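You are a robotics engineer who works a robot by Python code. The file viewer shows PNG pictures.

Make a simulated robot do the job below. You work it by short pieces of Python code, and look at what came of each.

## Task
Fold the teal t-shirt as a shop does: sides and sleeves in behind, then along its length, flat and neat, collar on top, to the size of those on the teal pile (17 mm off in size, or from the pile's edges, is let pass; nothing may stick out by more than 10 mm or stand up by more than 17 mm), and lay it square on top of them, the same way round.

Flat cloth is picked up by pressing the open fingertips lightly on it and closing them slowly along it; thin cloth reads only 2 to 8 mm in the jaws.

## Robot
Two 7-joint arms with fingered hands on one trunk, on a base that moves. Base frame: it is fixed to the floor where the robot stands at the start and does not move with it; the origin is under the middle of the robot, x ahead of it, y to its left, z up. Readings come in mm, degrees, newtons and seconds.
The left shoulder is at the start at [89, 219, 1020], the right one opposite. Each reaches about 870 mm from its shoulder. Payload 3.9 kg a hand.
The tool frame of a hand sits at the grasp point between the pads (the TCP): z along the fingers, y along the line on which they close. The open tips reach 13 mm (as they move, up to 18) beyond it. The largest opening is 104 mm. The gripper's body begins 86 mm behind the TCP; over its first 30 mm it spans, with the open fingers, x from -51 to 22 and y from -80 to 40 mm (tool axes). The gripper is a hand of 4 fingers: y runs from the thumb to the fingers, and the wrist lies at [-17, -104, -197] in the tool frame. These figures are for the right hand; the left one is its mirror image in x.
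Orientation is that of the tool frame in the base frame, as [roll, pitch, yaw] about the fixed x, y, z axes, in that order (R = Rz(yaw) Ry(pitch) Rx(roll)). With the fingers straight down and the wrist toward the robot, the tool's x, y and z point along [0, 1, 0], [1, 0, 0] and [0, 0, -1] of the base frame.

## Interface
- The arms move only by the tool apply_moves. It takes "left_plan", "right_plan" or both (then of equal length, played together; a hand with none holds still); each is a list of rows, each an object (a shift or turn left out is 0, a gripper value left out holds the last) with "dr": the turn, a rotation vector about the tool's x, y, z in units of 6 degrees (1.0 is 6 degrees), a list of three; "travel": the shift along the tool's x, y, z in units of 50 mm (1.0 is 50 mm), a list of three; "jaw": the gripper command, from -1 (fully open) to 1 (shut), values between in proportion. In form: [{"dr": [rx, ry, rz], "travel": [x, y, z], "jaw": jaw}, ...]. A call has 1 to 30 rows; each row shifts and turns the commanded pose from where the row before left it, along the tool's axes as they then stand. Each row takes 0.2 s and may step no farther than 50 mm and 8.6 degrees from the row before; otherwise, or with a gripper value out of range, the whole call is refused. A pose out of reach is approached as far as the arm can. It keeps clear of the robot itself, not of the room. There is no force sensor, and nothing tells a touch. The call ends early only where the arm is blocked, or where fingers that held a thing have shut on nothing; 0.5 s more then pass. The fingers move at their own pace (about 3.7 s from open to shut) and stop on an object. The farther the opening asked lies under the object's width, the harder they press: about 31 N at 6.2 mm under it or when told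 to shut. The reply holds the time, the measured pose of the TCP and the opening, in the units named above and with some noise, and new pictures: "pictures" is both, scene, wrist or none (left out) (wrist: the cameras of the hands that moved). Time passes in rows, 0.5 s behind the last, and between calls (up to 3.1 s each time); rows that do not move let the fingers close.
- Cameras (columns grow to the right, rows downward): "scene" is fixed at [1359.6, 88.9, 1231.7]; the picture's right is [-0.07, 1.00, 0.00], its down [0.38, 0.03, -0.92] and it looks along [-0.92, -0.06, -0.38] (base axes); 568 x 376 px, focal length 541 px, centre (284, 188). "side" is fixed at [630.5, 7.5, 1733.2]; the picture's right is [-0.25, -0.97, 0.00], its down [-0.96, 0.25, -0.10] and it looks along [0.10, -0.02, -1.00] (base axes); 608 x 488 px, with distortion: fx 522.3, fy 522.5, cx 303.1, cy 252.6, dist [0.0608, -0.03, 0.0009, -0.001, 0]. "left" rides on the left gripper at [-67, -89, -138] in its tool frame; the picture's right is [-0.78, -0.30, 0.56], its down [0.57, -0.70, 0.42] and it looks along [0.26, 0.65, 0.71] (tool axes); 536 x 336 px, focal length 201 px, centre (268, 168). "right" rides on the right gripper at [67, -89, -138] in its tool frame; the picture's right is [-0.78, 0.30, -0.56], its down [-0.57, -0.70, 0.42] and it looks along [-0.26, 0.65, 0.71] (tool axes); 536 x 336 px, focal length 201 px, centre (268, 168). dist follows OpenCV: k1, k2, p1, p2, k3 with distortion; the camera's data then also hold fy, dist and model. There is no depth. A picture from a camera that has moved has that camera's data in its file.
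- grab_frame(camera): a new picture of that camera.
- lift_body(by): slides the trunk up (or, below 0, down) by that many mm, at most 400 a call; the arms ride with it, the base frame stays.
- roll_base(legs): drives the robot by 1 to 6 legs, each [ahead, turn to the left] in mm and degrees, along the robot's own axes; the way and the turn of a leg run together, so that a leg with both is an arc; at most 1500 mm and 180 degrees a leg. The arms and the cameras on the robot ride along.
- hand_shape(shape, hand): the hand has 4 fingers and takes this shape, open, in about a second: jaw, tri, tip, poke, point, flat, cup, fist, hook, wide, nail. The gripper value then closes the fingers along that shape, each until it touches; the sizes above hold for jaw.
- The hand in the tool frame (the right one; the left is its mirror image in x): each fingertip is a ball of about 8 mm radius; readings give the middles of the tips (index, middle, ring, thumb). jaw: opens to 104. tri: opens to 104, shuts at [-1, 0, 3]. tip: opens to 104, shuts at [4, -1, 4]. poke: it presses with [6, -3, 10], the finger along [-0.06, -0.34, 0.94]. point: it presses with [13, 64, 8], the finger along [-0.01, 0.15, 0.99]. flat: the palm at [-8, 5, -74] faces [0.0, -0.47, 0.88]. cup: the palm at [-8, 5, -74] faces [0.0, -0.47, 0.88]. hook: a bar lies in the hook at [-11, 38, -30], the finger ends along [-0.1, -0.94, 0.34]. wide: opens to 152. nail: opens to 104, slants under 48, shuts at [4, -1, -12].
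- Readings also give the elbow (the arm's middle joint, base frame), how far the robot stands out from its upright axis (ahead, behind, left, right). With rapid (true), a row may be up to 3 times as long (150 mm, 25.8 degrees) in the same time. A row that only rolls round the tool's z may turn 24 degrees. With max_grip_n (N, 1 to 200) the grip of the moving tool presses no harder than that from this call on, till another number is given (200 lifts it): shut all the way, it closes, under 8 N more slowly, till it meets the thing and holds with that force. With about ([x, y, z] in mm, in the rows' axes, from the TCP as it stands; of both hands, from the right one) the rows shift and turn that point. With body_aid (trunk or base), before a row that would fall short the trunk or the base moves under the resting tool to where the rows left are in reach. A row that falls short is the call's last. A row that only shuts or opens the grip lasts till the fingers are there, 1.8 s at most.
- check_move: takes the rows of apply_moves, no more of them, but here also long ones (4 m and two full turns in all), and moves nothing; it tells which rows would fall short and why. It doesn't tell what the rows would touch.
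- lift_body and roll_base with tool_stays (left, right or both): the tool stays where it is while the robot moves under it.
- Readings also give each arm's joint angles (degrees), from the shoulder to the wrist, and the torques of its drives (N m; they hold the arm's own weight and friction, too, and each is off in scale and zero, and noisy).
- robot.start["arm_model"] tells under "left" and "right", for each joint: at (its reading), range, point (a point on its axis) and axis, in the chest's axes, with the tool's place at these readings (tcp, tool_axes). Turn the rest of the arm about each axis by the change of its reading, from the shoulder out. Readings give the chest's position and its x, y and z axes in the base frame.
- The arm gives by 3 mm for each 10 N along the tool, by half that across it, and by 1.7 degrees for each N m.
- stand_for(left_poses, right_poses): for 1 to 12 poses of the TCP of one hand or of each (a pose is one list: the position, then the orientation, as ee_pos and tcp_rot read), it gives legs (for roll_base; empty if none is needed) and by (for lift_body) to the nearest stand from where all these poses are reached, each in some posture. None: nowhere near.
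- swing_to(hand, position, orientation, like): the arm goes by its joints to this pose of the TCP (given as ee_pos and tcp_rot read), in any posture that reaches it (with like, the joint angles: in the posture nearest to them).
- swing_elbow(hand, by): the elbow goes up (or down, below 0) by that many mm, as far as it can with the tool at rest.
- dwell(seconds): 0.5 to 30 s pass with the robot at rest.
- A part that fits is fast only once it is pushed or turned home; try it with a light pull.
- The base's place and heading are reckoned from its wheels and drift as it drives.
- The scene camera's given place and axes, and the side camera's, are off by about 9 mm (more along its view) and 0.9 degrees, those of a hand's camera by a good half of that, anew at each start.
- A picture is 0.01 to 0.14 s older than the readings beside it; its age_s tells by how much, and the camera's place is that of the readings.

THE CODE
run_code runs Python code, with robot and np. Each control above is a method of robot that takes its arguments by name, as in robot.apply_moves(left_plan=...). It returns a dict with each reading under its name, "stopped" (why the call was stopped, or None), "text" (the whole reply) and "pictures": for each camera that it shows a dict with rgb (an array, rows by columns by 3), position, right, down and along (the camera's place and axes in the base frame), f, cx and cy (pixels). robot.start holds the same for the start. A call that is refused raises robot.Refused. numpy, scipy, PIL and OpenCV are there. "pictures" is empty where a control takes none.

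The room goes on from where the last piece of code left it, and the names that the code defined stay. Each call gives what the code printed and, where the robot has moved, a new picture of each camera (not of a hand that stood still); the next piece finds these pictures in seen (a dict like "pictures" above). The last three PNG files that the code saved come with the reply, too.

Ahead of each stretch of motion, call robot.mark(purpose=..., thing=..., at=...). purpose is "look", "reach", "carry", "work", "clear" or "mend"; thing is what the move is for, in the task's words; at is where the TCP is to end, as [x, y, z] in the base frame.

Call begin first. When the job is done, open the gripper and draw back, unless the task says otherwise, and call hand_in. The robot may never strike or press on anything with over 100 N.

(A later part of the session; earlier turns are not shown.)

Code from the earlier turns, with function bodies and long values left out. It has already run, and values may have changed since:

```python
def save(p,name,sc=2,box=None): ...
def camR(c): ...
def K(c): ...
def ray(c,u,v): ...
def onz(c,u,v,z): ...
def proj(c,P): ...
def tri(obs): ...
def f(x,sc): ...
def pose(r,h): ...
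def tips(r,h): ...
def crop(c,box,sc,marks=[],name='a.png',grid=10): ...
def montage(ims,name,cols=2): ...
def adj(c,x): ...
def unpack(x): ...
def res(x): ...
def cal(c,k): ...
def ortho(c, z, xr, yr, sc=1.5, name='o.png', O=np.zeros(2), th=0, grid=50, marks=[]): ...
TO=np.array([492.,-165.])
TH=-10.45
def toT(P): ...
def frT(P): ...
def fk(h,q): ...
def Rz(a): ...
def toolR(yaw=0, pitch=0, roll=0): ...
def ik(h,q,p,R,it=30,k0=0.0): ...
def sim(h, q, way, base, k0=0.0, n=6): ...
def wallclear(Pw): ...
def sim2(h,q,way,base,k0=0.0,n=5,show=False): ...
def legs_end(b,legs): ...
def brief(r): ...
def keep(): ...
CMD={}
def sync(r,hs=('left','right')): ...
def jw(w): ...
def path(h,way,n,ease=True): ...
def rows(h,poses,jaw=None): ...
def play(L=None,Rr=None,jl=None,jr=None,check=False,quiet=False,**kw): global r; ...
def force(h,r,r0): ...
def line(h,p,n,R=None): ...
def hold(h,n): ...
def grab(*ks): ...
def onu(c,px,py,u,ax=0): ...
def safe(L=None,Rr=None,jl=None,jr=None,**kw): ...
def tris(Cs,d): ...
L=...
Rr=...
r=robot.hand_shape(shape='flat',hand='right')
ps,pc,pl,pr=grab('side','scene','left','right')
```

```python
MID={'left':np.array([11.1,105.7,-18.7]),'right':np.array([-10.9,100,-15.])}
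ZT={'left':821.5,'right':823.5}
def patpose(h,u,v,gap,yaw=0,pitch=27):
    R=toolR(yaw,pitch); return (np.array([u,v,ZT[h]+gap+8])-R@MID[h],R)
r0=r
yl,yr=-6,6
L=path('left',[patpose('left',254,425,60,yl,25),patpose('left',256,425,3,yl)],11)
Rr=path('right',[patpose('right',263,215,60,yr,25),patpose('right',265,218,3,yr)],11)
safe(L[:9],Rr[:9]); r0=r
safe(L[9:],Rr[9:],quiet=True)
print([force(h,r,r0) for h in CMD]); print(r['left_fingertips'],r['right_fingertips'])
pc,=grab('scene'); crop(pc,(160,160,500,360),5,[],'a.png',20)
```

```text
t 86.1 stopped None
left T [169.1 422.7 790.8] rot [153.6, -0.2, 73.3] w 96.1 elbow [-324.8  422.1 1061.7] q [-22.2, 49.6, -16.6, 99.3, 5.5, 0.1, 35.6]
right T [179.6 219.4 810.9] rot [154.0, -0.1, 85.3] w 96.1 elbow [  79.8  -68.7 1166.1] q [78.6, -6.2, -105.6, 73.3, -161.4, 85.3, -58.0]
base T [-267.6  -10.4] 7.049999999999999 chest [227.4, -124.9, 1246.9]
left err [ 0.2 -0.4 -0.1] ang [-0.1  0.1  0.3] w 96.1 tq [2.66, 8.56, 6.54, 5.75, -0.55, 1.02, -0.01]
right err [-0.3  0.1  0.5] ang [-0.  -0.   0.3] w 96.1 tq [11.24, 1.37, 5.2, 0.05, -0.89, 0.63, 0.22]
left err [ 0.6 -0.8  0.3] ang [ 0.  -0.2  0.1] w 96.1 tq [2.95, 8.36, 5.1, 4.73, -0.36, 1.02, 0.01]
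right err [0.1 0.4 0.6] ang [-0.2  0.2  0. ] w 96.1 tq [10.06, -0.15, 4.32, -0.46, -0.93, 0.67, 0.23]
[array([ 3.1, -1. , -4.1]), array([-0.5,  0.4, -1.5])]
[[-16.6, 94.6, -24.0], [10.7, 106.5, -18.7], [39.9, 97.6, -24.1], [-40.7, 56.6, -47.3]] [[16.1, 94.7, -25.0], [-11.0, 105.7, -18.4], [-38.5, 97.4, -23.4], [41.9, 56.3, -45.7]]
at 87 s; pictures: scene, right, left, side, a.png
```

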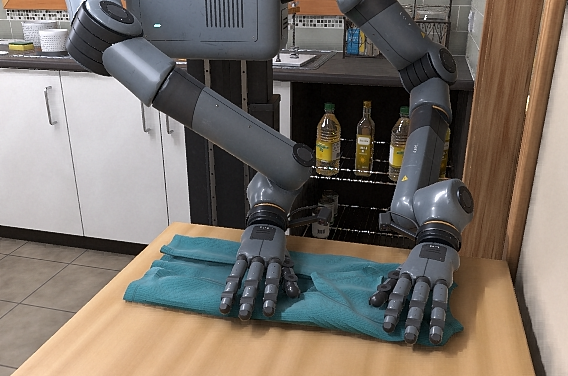

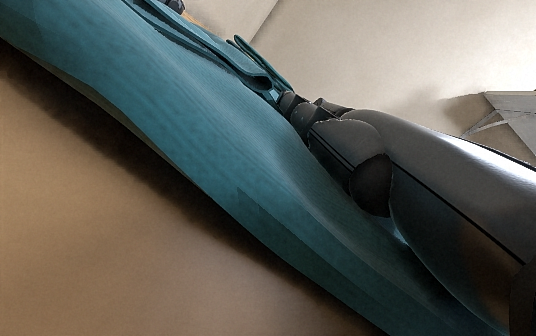

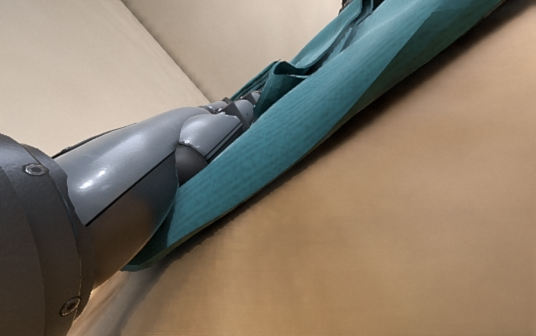

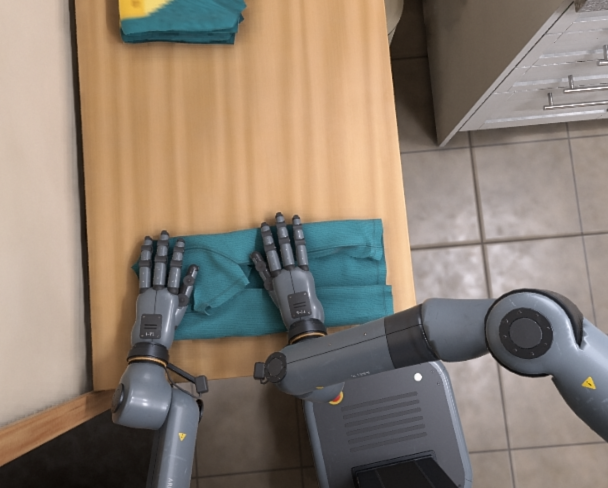

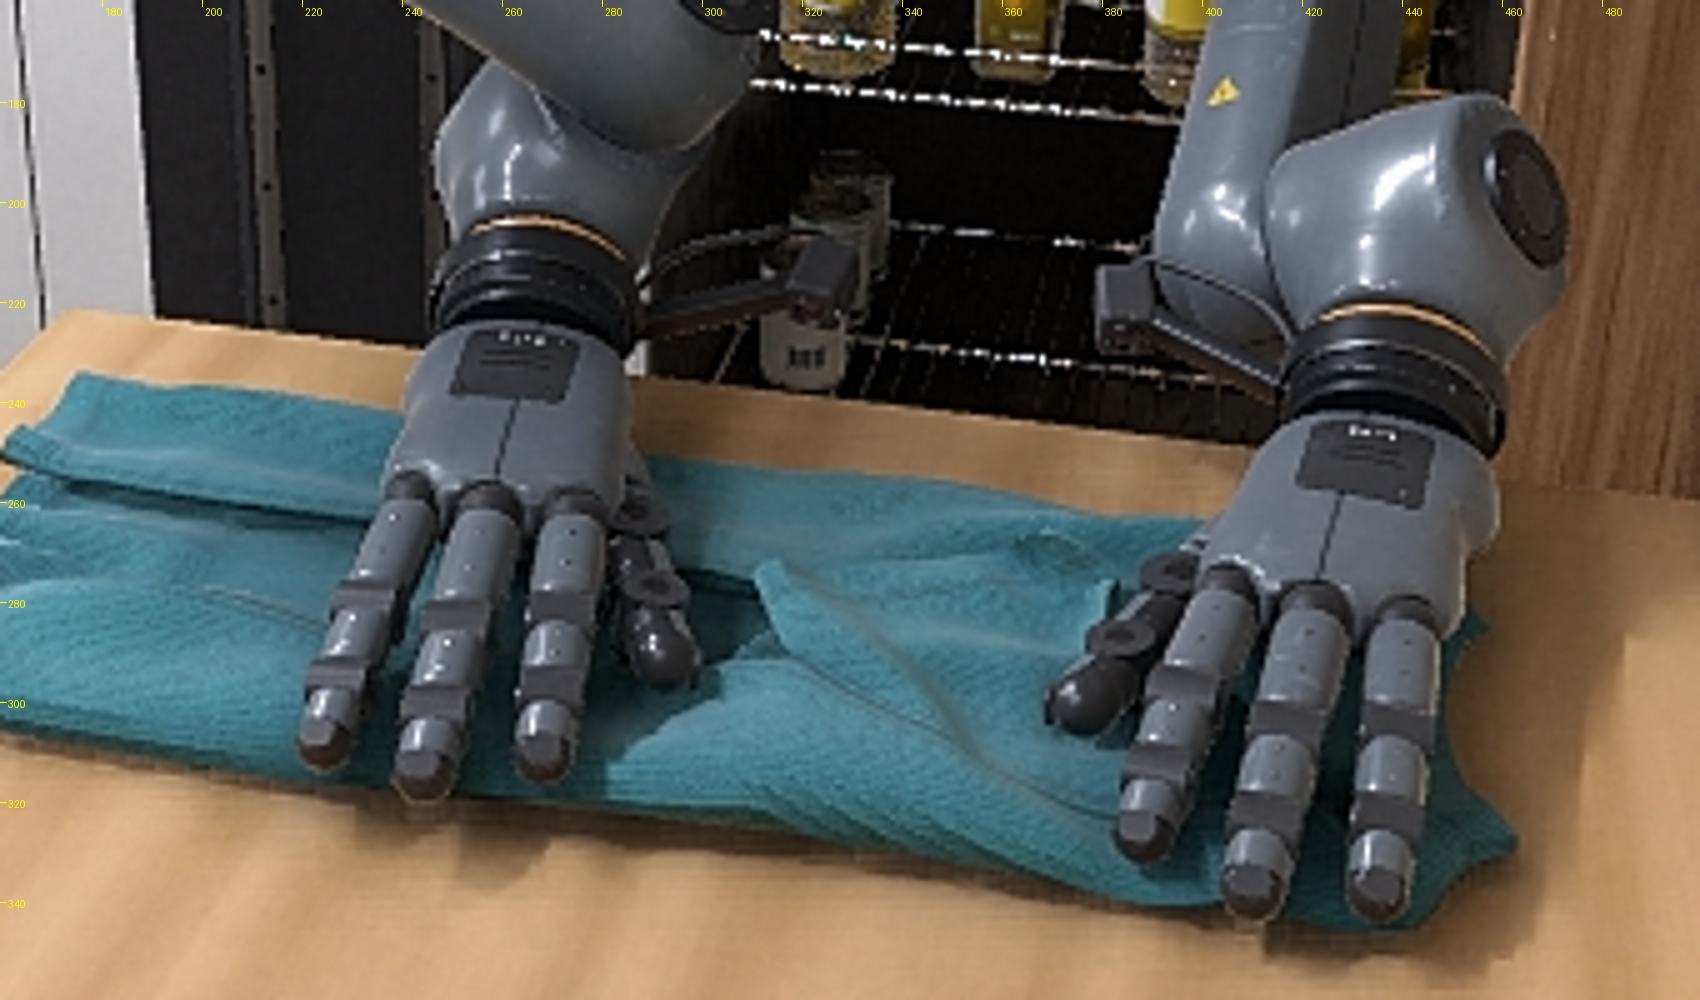

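```python
MID['right']=np.array([-11,105.7,-18.5])
T=np.vstack([tips(r,'left'),tips(r,'right')]); print(toT(T))
cc=cal(pc,'scene'); ps,=grab('side'); cs=cal(ps,'side')
montage([crop(cc,(360,270,470,360),8,proj(cc,T),None),crop(cc,(205,250,315,340),8,proj(cc,T),None),crop(cs,(120,215,230,305),8,proj(cs,T),None),crop(cs,(230,200,340,290),8,proj(cs,T),None)],'a.png')
```

```text
[[241.5 397.8 832.6]
 [257.3 423.6 833.2]
 [250.1 453.7 833.9]
 [194.7 378.6 836.1]
 [252.8 244.  841.9]
 [268.4 218.4 840.9]
 [261.7 190.1 841.5]
 [206.7 265.1 842.8]]
at 87 s; pictures: a.png
```

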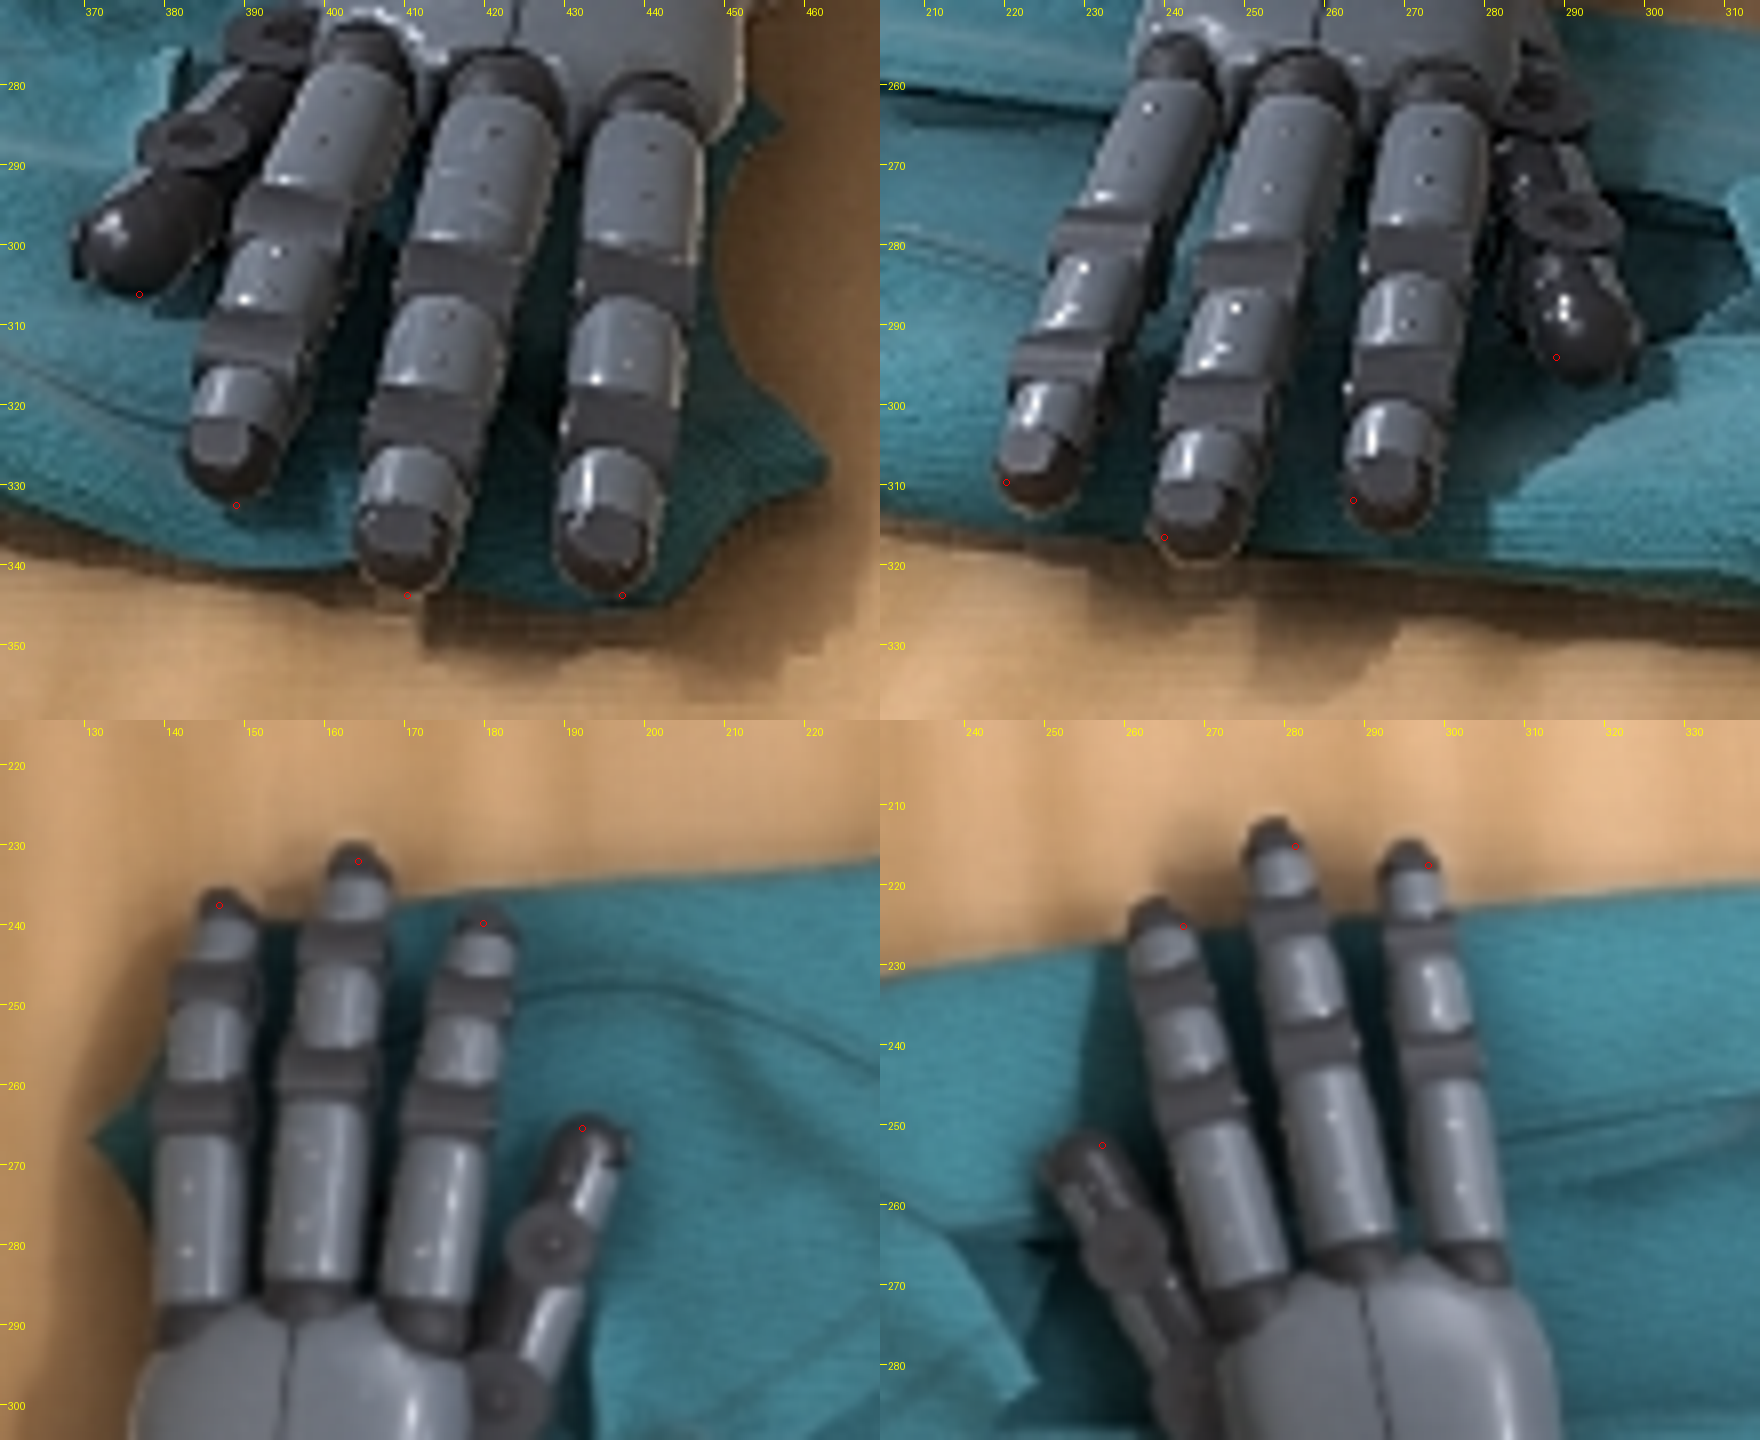

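```python
ra_=r
L=path('left',[patpose('left',256,425,-8,yl,20)],4); Rr=path('right',[patpose('right',263,218,-5,yr,20)],4)
safe(L,Rr,quiet=True)
print([force(h,r,r0) for h in CMD])
T=np.vstack([tips(r,'left'),tips(r,'right')]); print(toT(T))
pc,pl,pr=grab('scene','left','right'); cc=cal(pc,'scene')
crop(cc,(160,200,500,360),5,proj(cc,T),'a.png',20);montage([crop(pl,(100,0,536,336),2,[],None,0),crop(pr,(0,0,436,336),2,[],None,0)],'b.png')
```

```text
left err [ 0.2 -0.8  3.2] ang [-0.9  0.  -0. ] w 0.0 tq [0.39, 8.2, 3.44, 3.03, -0.43, -0.16, -0.13]
right err [-0.3  0.1  1.9] ang [-0.3  0.1  0.1] w 0.0 tq [9.09, -0.35, 4.31, 1.25, -0.43, 0.22, 0.12]
[array([ 2.2,  0.2, -9.2]), array([-2.4,  0.7, -3. ])]
[[242.4 398.2 829.5]
 [254.2 424.2 827. ]
 [248.7 452.5 829.5]
 [193.3 377.8 834.4]
 [248.1 244.7 831.6]
 [262.4 217.9 828.8]
 [255.8 189.5 830.6]
 [200.8 262.4 837.2]]
at 88 s; pictures: scene, right, left, side, a.png, b.png
```

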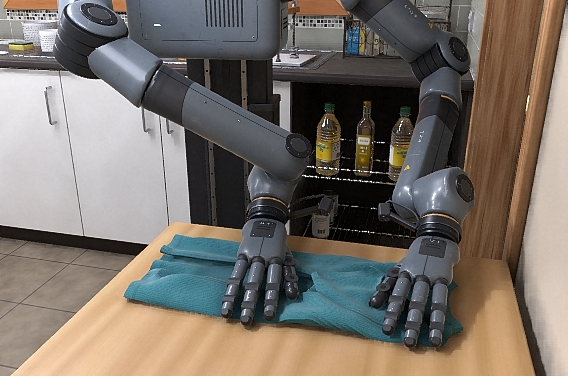

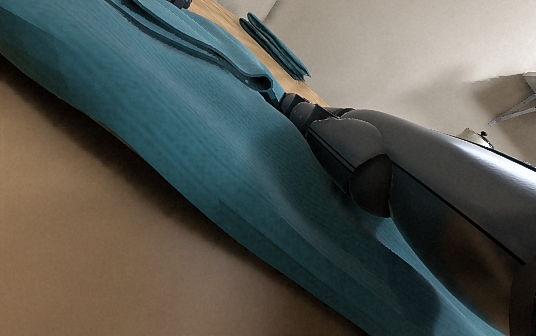

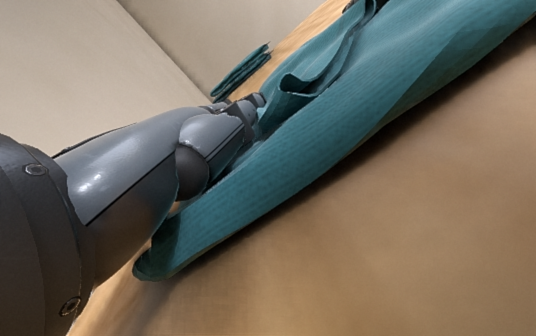

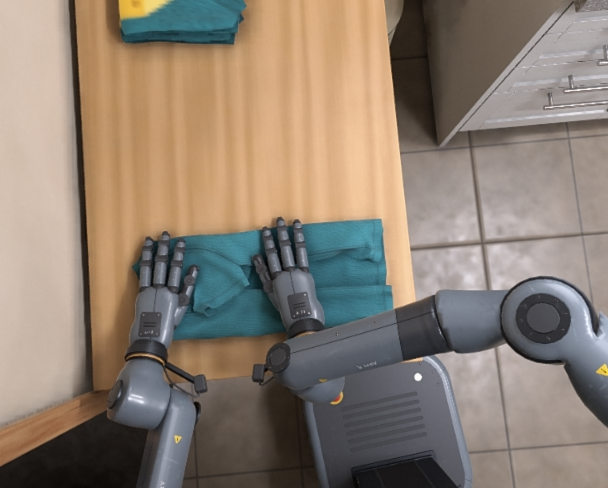

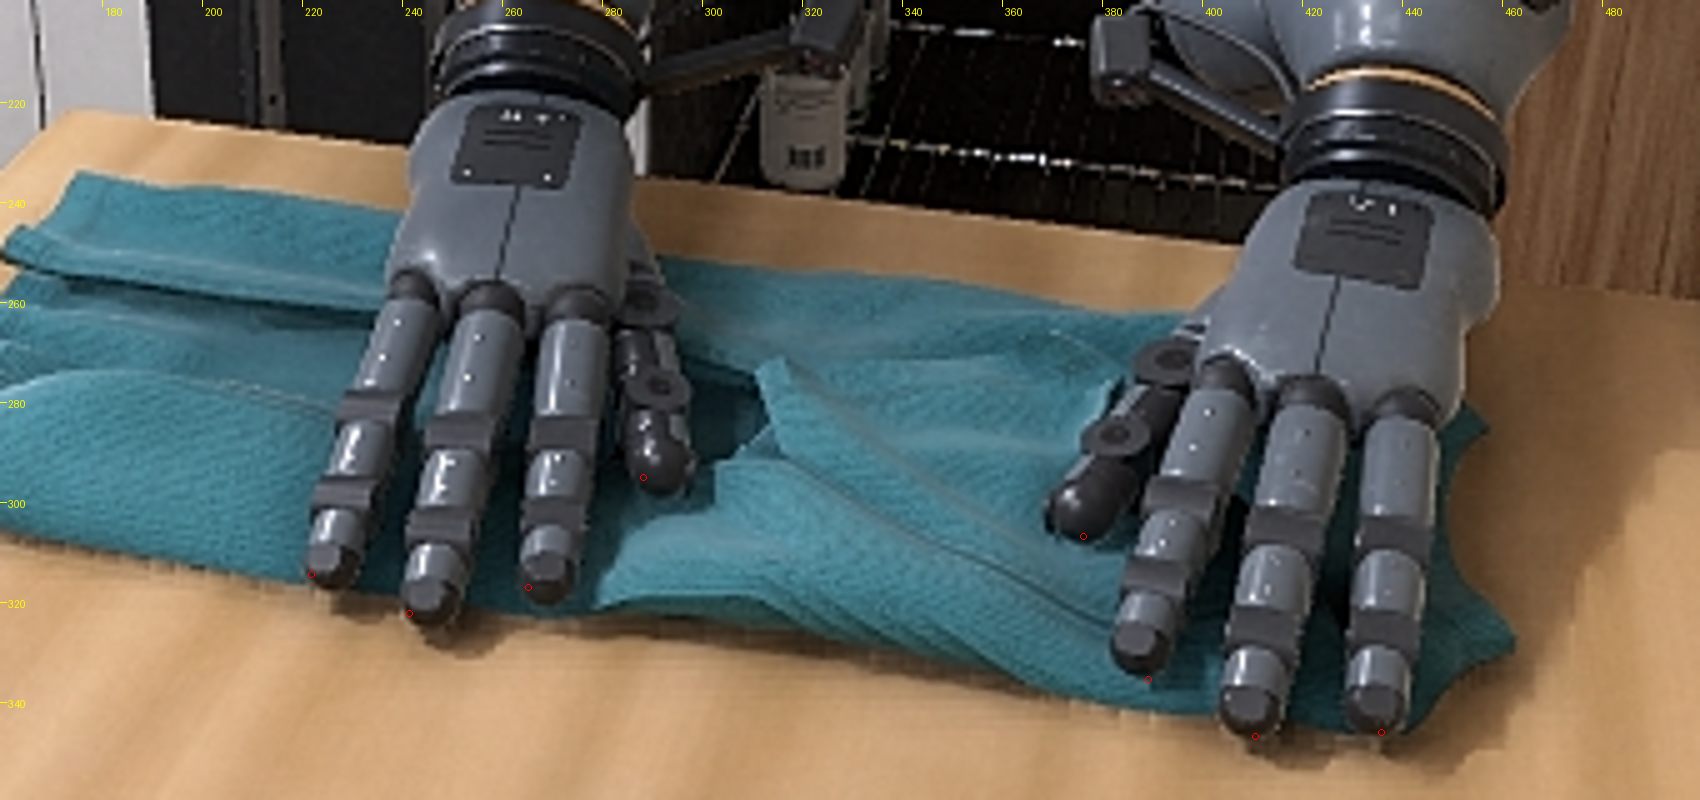

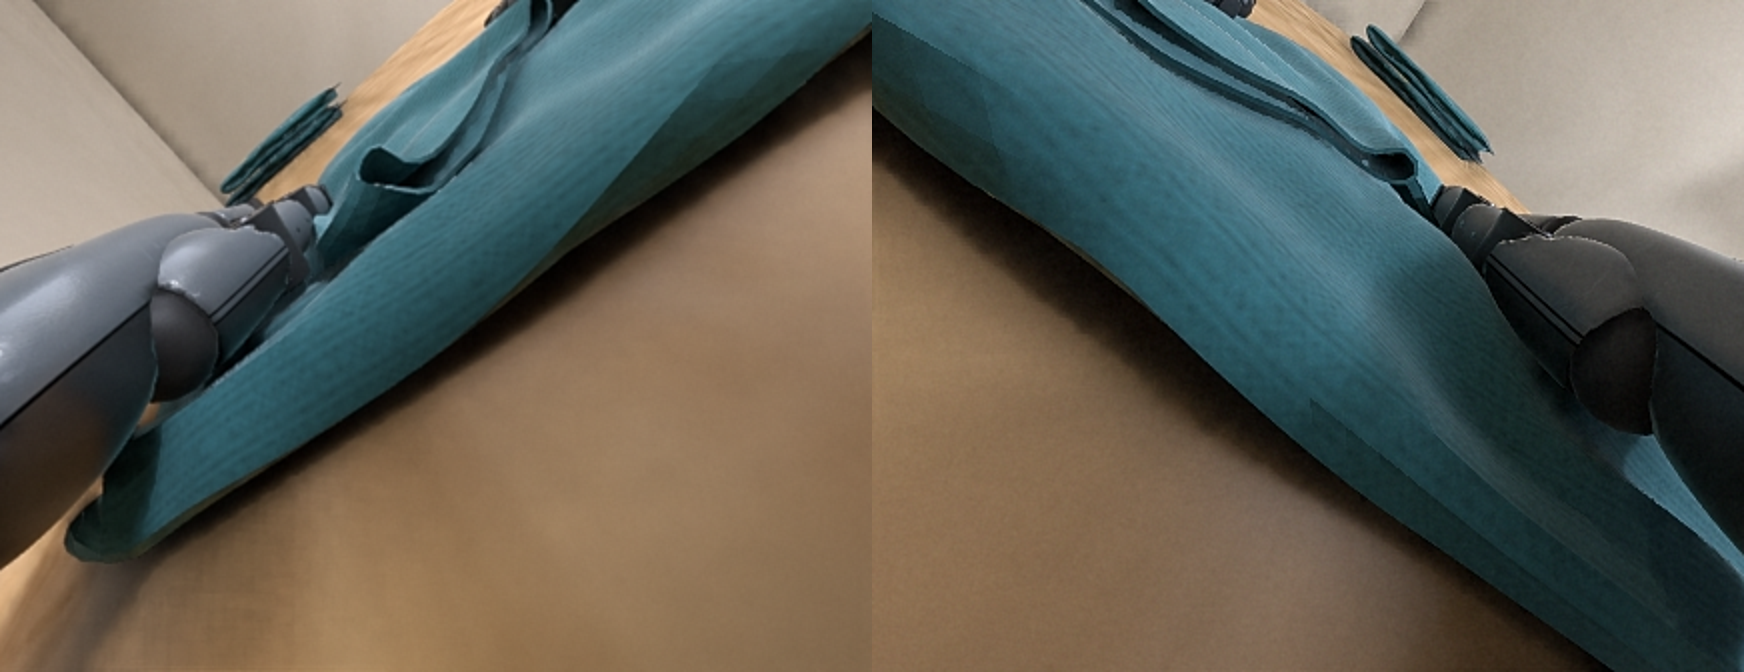

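```python
L=path('left',[patpose('left',256,423,22,yl,20),patpose('left',256,362,48,yl,20)],5); Rr=path('right',[patpose('right',263,216,22,yr,20),patpose('right',263,152,40,yr,20)],5)
safe(L,Rr,quiet=True)
ps,pc=grab('side','scene')
ortho(cal(ps,'side'),834,(0,350),(0,560),2.2,'a.png',TO,TH,20); crop(pc,(90,200,480,376),4.5,[],'b.png',10)
```

```text
left err [ 0.2 -0.9 -0.3] ang [ 0.   0.1 -0. ] w 96.1 tq [3.32, 8.07, 5.86, 5.74, -0.66, 1.07, 0.06]
right err [-0.4 -0.6  0.3] ang [-0.2  0.1 -0. ] w 0.0 tq [10.64, 1.81, 5.85, -0.06, -0.63, 0.6, 0.13]
at 90 s; pictures: scene, right, left, side, a.png, b.png
```

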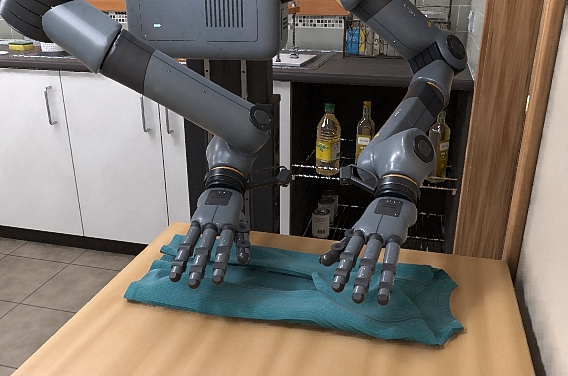

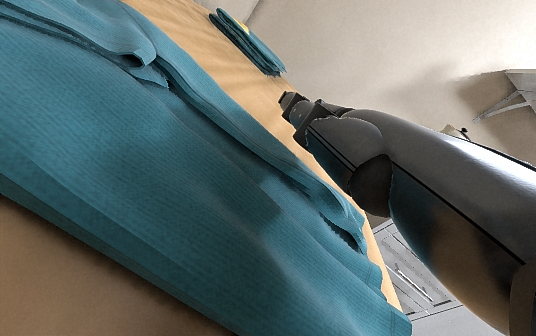

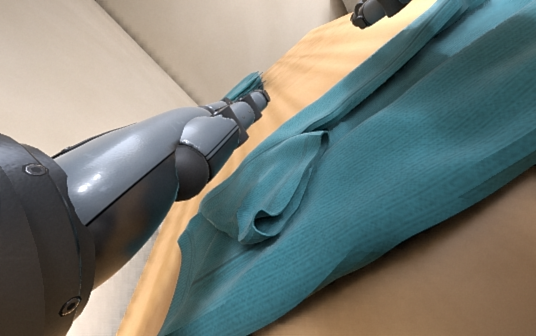

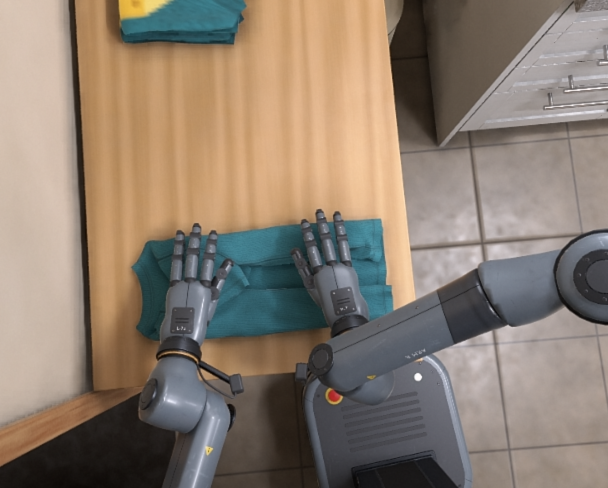

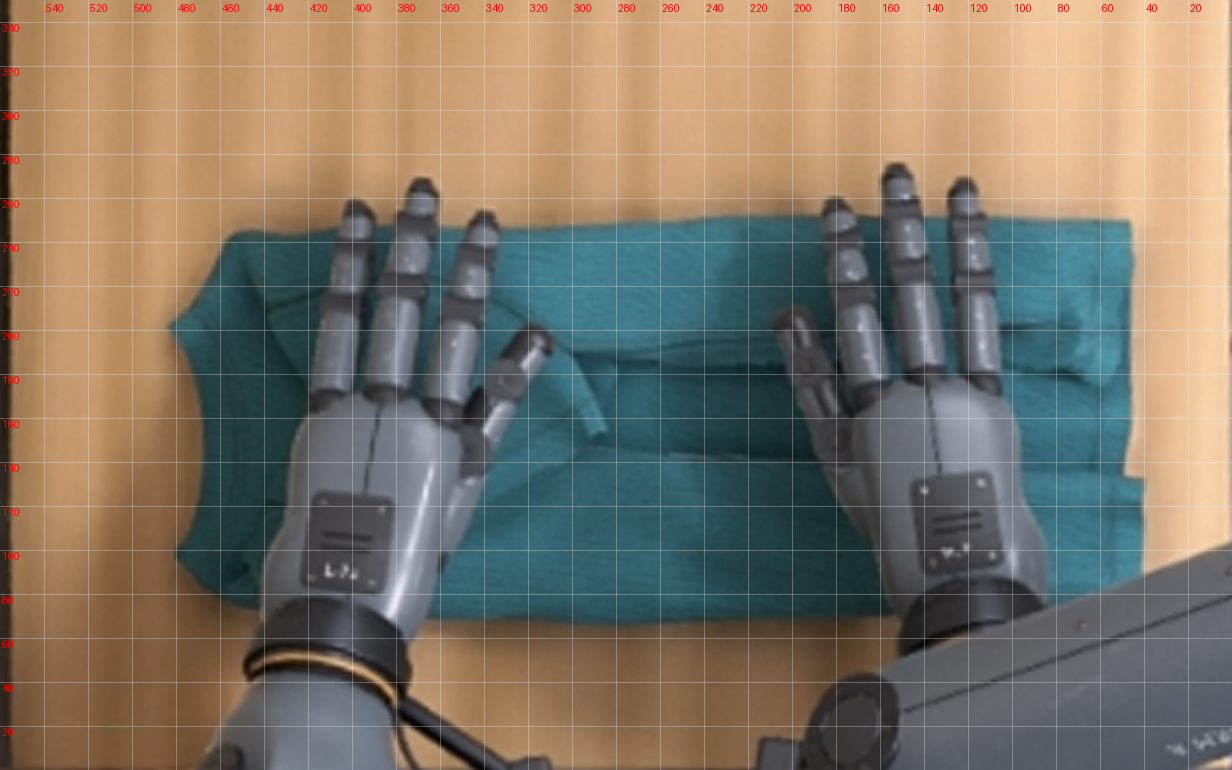

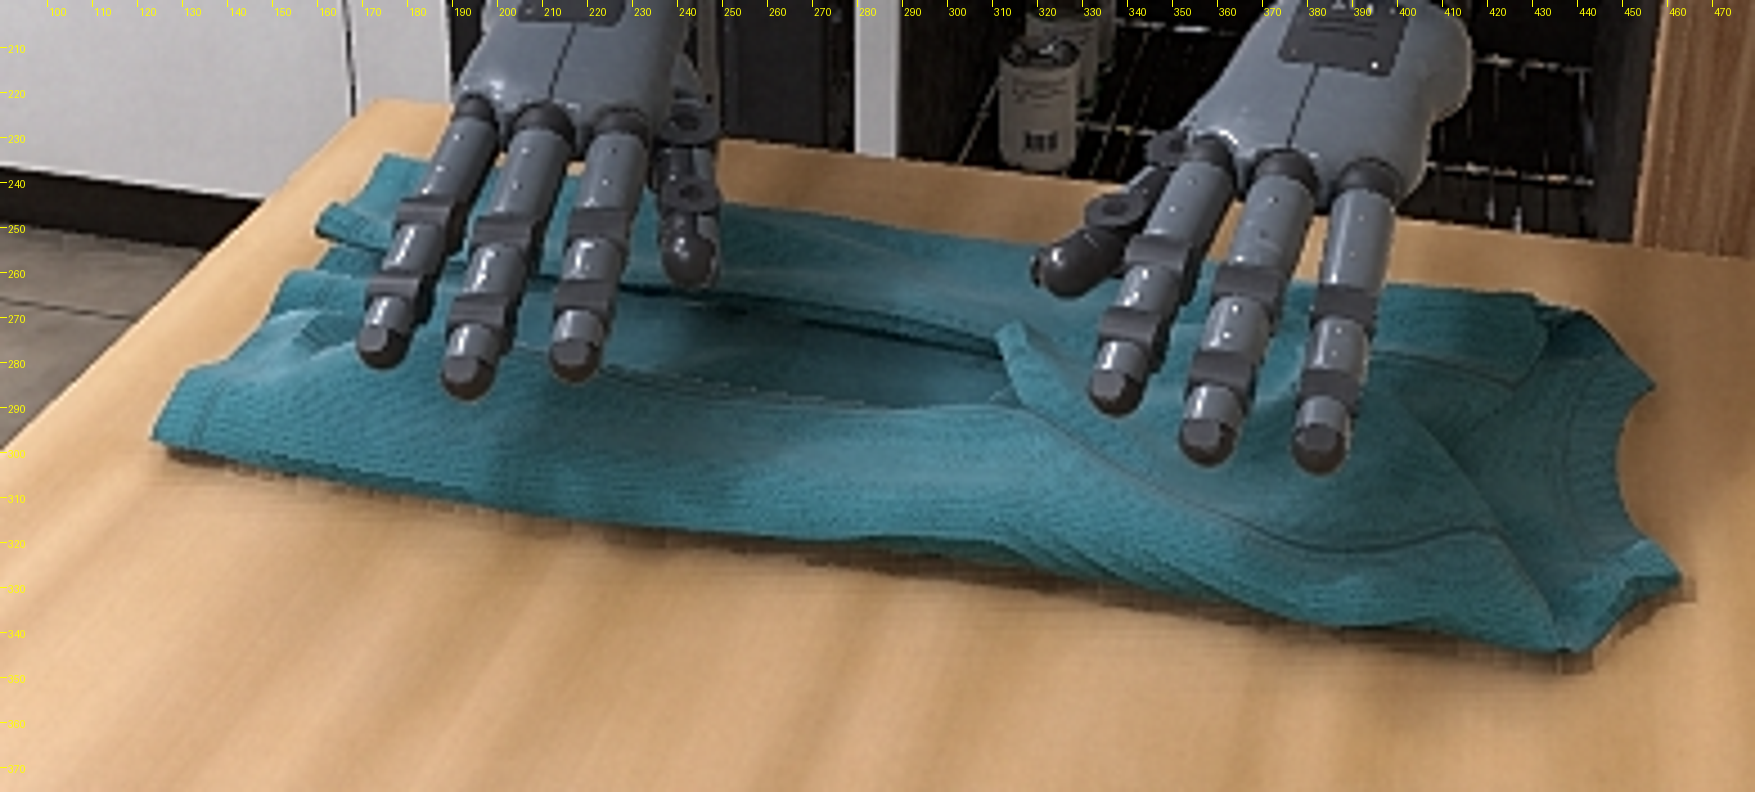

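```python
def pat(l,rr,lift=(42,36),last=False,n=13,pitch=20):
    """l, rr: (u,v,gap,du) tip place, depth, outward slide"""
    out=[]
    for h,a,y,lf in (('left',l,yl,lift[0]),('right',rr,yr,lift[1])):
        if a is None: out.append(None); continue
        u,v,g,du=a
        dn=path(h,[patpose(h,u-du,v,24,y,pitch),patpose(h,u,v,g,y,pitch)],6)
        out.append(dn+[dn[-1]])
    return safe(out[0],out[1],quiet=True)
def hop(l,rr,lift=(44,38),pitch=20,n=5):
    out=[]
    for h,a,y,lf in (('left',l,yl,lift[0]),('right',rr,yr,lift[1])):
        if a is None: out.append(None); continue
        p,R=CMD[h]; up=(p+[0,0,30],R)
        out.append(path(h,[up,patpose(h,a[0],a[1],lf,y,pitch)],n))
    return safe(out[0],out[1],quiet=True)
pat((259,357,-6,8),(261,149,-6,0))
hop((256,292),(259,84))
pat((259,288,-6,3),(259,80,-6,0))
hop((175,360),(190,90),n=6)
ps,pc=grab('side','scene')
ortho(cal(ps,'side'),834,(0,350),(0,560),2.2,'a.png',TO,TH,20); crop(pc,(90,200,480,376),4.5,[],'b.png',10)
```

```text
left err [ 0.2 -0.6  2.6] ang [-0.9  0.2  0.2] w 0.0 tq [1.73, 7.32, 3.74, 4.02, -0.28, 0.15, 0.08]
right err [-1.1  0.1  1.8] ang [-0.7 -0.   0. ] w 0.0 tq [9.26, 0.69, 4.18, 0.55, -0.21, 0.22, 0.17]
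left err [-0.4 -0.4  0. ] ang [0.2 0.1 0.1] w 0.0 tq [2.96, 5.9, 4.27, 7.05, -0.75, 1.09, 0.03]
right err [-0.3 -0.1  0.7] ang [-0.3  0.2 -0.1] w 96.1 tq [11.39, 2.55, 4.78, 0.03, -0.55, 0.61, 0.13]
left err [-0.9 -1.1  1.9] ang [-0.3 -0.1  0.1] w 0.0 tq [1.27, 4.53, 3.05, 5.63, -0.58, 0.5, 0.0]
right err [-0.3  0.1  2.9] ang [-0.5 -0.   0. ] w 0.0 tq [9.69, 2.09, 3.73, 0.44, -0.07, -0.02, 0.11]
left err [-0.   0.1 -0.2] ang [ 0.   0.1 -0. ] w 0.0 tq [-0.52, 5.8, 4.48, 6.15, -0.69, 0.93, 0.0]
right err [-0.2 -0.3  1. ] ang [ 0.2 -0.1 -0.1] w 0.0 tq [9.5, 1.85, 5.02, 1.3, -0.56, 0.76, 0.18]
at 97 s; pictures: scene, right, left, side, a.png, b.png
```

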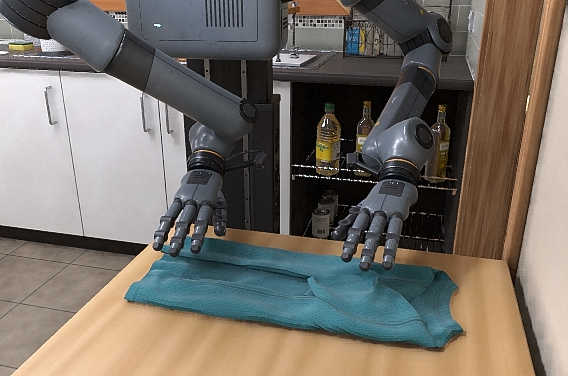

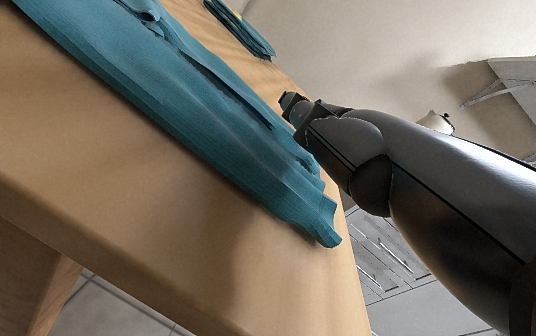

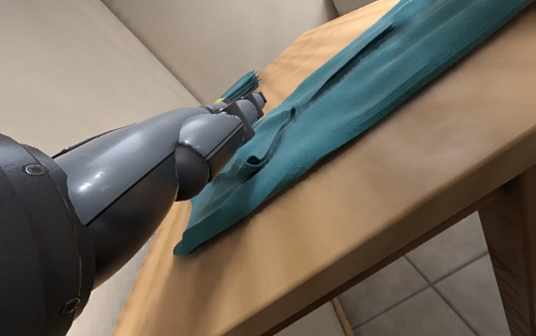

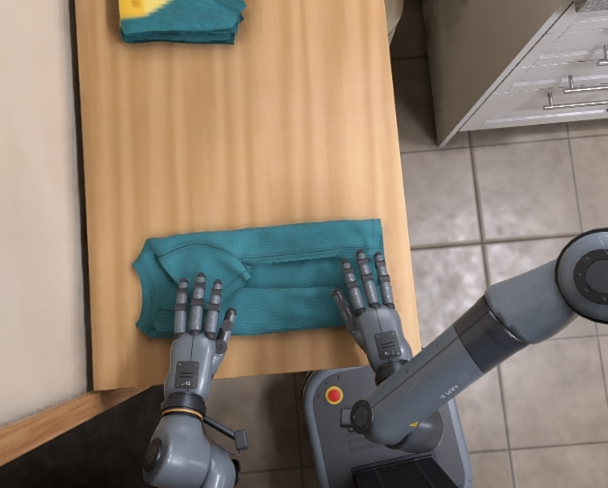

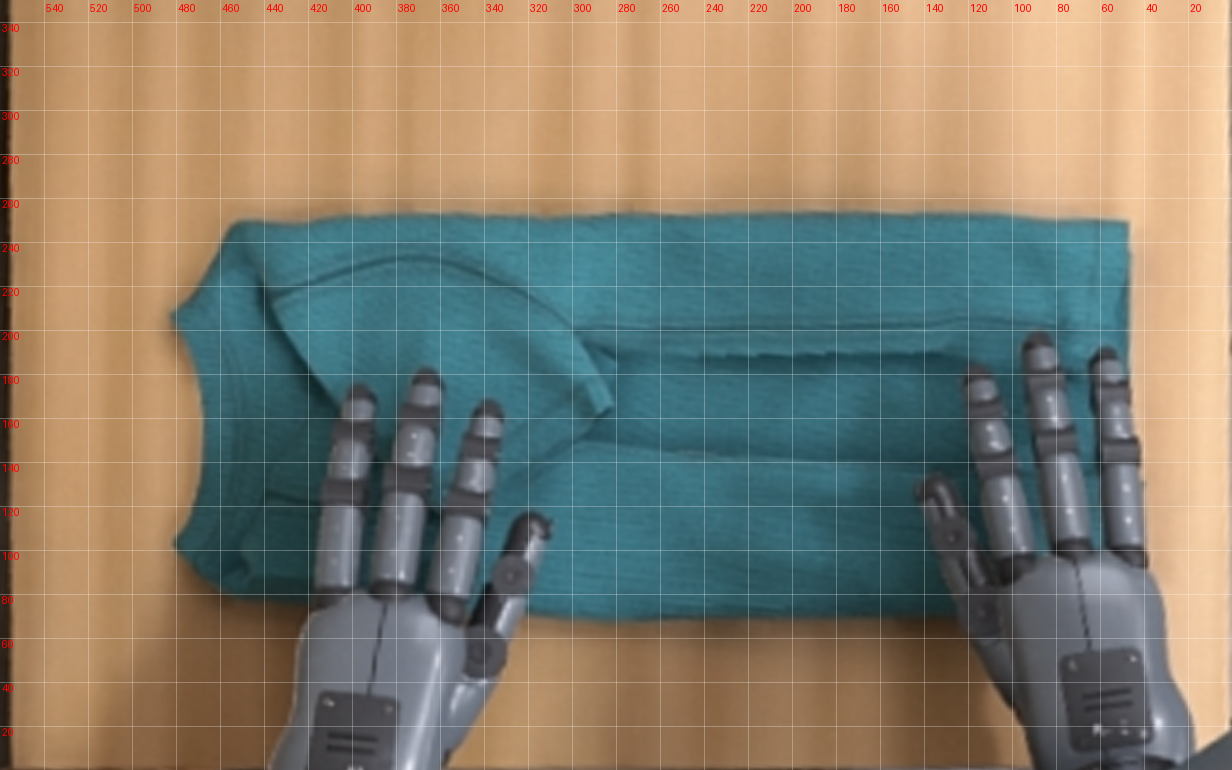

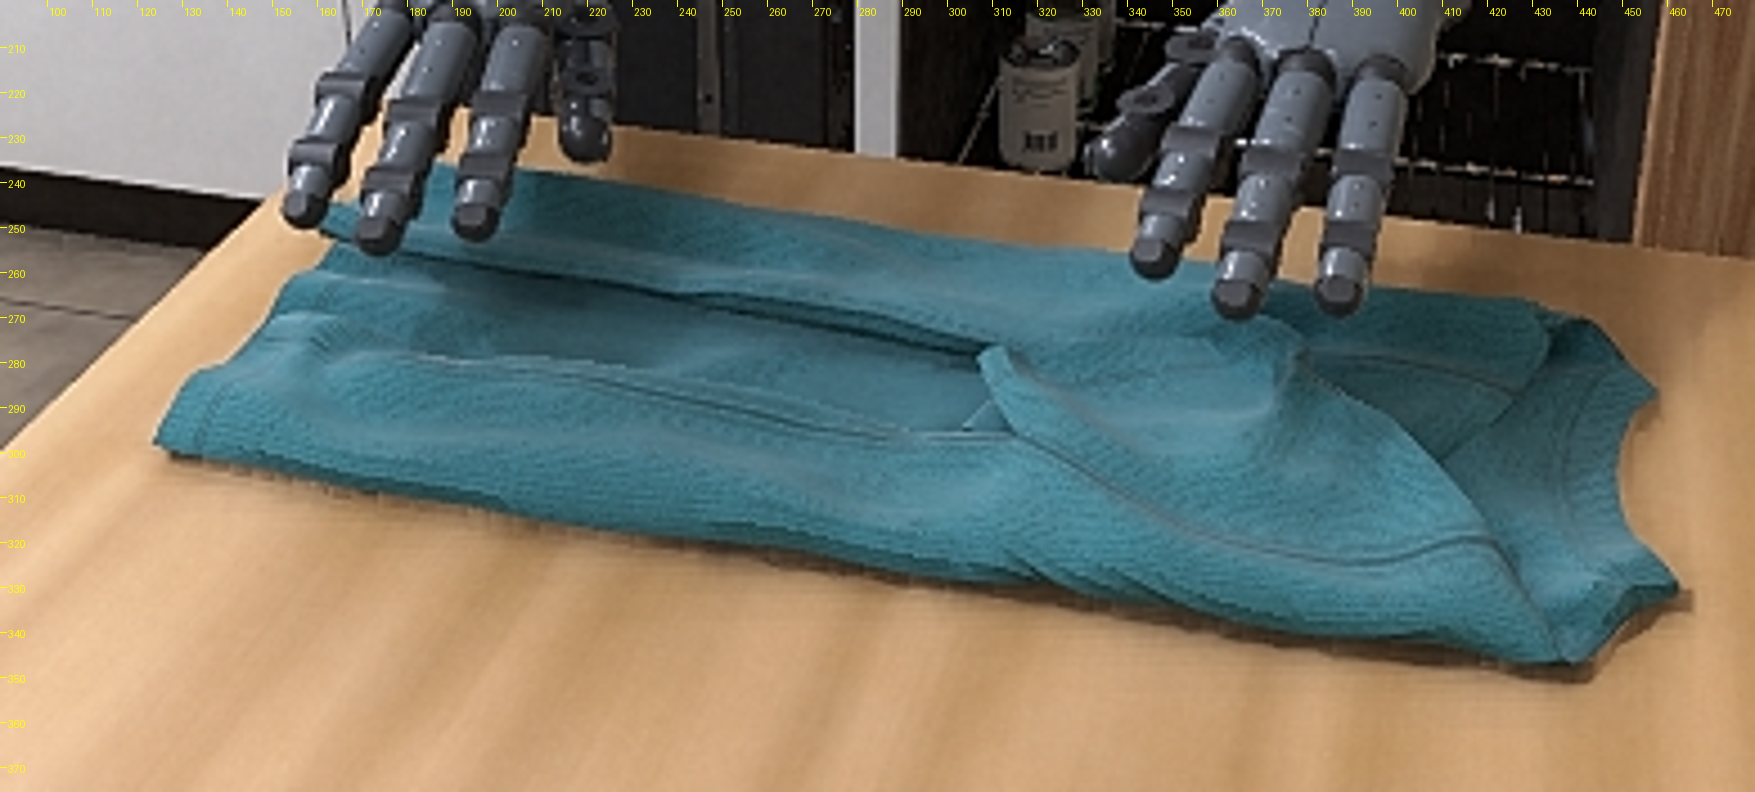

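```python
pat((163,352,-4,-8),(205,72,-6,0),pitch=22)
pl,=grab('left')
for v in (80,149,218):
    w=[(CMD['right'][0]+[0,0,30],CMD['right'][1]),patpose('right',100,v,35,yr,24),patpose('right',100,v,-5,yr,24)]
    print(v,robot.check_move(right_plan=rows('right',path('right',w,14)))['text'].split('\n')[0])
for v in (425,287,218,149,80):
    w=[(CMD['left'][0]+[0,0,30],CMD['left'][1]),patpose('left',100,v,35,-15,24),patpose('left',100,v,-5,-15,24)]
    print(v,robot.check_move(left_plan=rows('left',path('left',w,14)))['text'].split('\n')[0])
```

```text
left err [ 0.2 -0.7  1.4] ang [-0.7 -0.2 -0. ] w 0.0 tq [-3.76, 5.43, 2.68, 4.56, -0.4, 0.28, -0.05]
right err [-0.  -0.1  2.2] ang [-0.9  0.2  0.1] w 0.0 tq [7.31, 0.7, 3.11, 1.67, 0.16, -0.15, 0.13]
80 every row is in reach
149 every row is in reach
218 right hand would fall short: row 10, 11, 12, 13, 14 (row 10: the arm would meet the robot's body; short by 11.0 mm and 0.0 degrees; the last pose is in reach with the trunk moved by -50.0 mm; with body_aid the robot looks for a place from which the rows are in reach)
425 every row is in reach
287 every row is in reach
218 every row is in reach
149 every row is in reach
80 left hand would fall short: row 11 (row 11: the arm would meet the other arm; short by 13.0 mm and 1.0 degrees; another posture of the arm reaches the last pose; with body_aid the robot looks for a place from which the rows are in reach)
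at 103 s; pictures: scene, right, left, side
```

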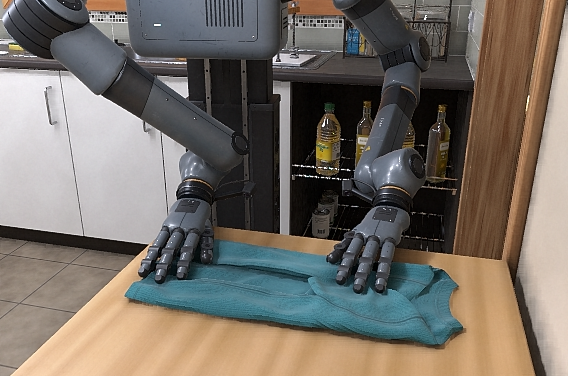

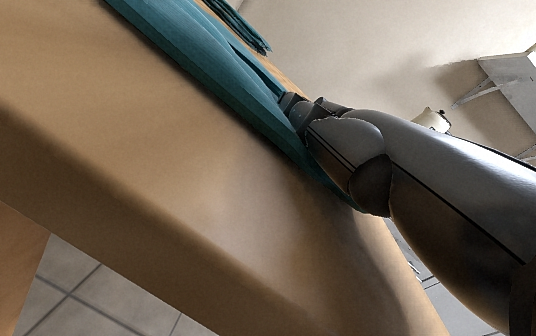

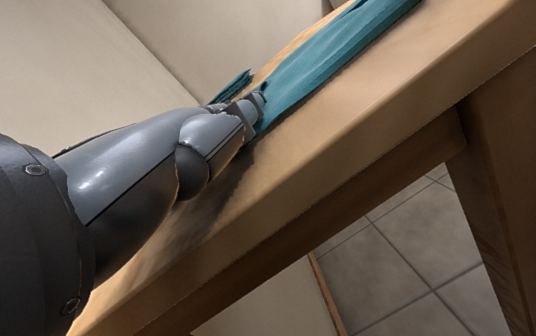

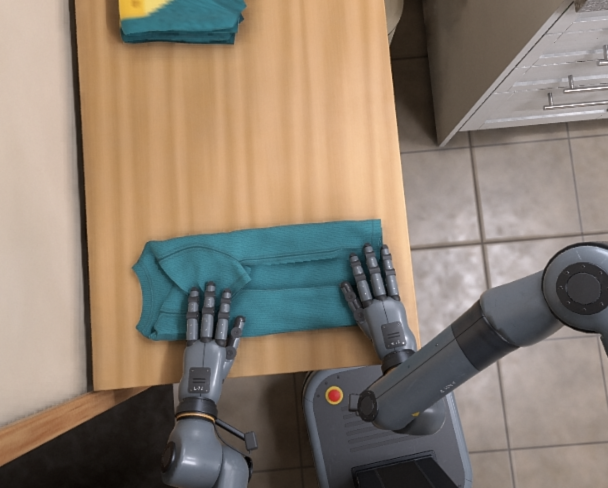

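```python
hop((120,424),(106,149),pitch=23,n=6,lift=(40,38))
pat((108,424,-6,-10),(102,149,-6,-3),pitch=23)
hop((112,357),(109,80),pitch=23,lift=(38,38))
pat((104,356,-6,-7),(103,80,-6,-6),pitch=23)
hop((104,288),(150,20),pitch=23,lift=(38,70))
pat((102,287,-6,-2),None,pitch=23)
hop((104,219),None,pitch=23,lift=(38,38))
pat((102,218,-6,-2),None,pitch=23)
p,R=CMD['left']; safe(path('left',[(p+[0,0,40],R),(p+[-25,10,100],R)],5),None,quiet=True)
ps,pc,pl,pr=grab('side','scene','left','right')
ortho(cal(ps,'side'),834,(0,350),(0,560),2.2,'a.png',TO,TH,20); crop(pc,(90,200,480,376),4.5,[],'b.png',10)
montage([crop(pl,(100,0,536,336),2,[],None,0),crop(pr,(0,0,436,336),2,[],None,0)],'c.png')
```

```text
left err [-0.5  0.3 -0.1] ang [ 0.3 -0.  -0.2] w 96.1 tq [-2.29, 6.44, 5.14, 5.31, -0.41, 0.96, 0.01]
right err [-0.1 -0.5  0.5] ang [ 0. -0.  0.] w 0.0 tq [7.39, -0.9, 5.03, 2.47, -0.55, 0.58, 0.23]
left err [ 0.6 -0.7  2.1] ang [-0.6  0.  -0. ] w 0.0 tq [-4.99, 6.46, 3.06, 2.75, -0.35, 0.19, -0.06]
right err [-0.5 -0.2  2.4] ang [-0.8  0.2  0.1] w 0.0 tq [4.87, -2.29, 4.1, 1.81, 0.07, -0.07, 0.1]
left err [-0.8 -0.4  0.3] ang [ 0.2  0.  -0. ] w 0.0 tq [-3.78, 5.81, 3.95, 6.09, -0.41, 1.17, 0.1]
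right err [-0.6  0.2  1. ] ang [-0.1  0.3  0.1] w 96.1 tq [6.81, -0.42, 4.53, 2.15, -0.32, 0.88, 0.14]
left err [ 0.2 -0.9  1.9] ang [-0.6 -0.   0. ] w 0.0 tq [-4.9, 5.83, 2.36, 4.09, -0.28, 0.2, 0.07]
right err [ 0.2 -0.   2.4] ang [-1.   0.   0.2] w 0.0 tq [4.45, -1.4, 3.17, 2.48, 0.25, -0.3, 0.15]
left err [-0.1 -0.5  0.3] ang [-0.1  0.2  0. ] w 0.0 tq [-4.85, 4.14, 2.27, 7.62, -0.52, 1.24, 0.09]
right err [-0.3 -0.8  1.2] ang [-0.2  0.4  0. ] w 96.1 tq [7.92, 1.82, 3.54, 1.69, -0.24, 0.98, 0.13]
left err [ 0.2 -0.4  1.4] ang [-0.5 -0.   0.3] w 0.0 tq [-5.64, 3.7, 1.51, 5.11, -0.42, 0.54, 0.02]
left err [-0.3 -0.6  0.6] ang [-0.  -0.   0.3] w 0.0 tq [-4.7, 2.78, 0.26, 8.02, -0.59, 1.29, 0.07]
left err [ 0.5 -0.5  2.1] ang [-0.7 -0.   0.4] w 0.0 tq [-6.25, 1.97, -0.73, 5.19, -0.41, 0.26, 0.05]
left err [ 0.1 -0.3  0.1] ang [-0.  -0.1  0.2] w 96.1 tq [-5.97, 3.19, 0.4, 7.77, -0.61, 1.25, -0.01]
at 122 s; pictures: scene, right, left, side, a.png, b.png, c.png
```

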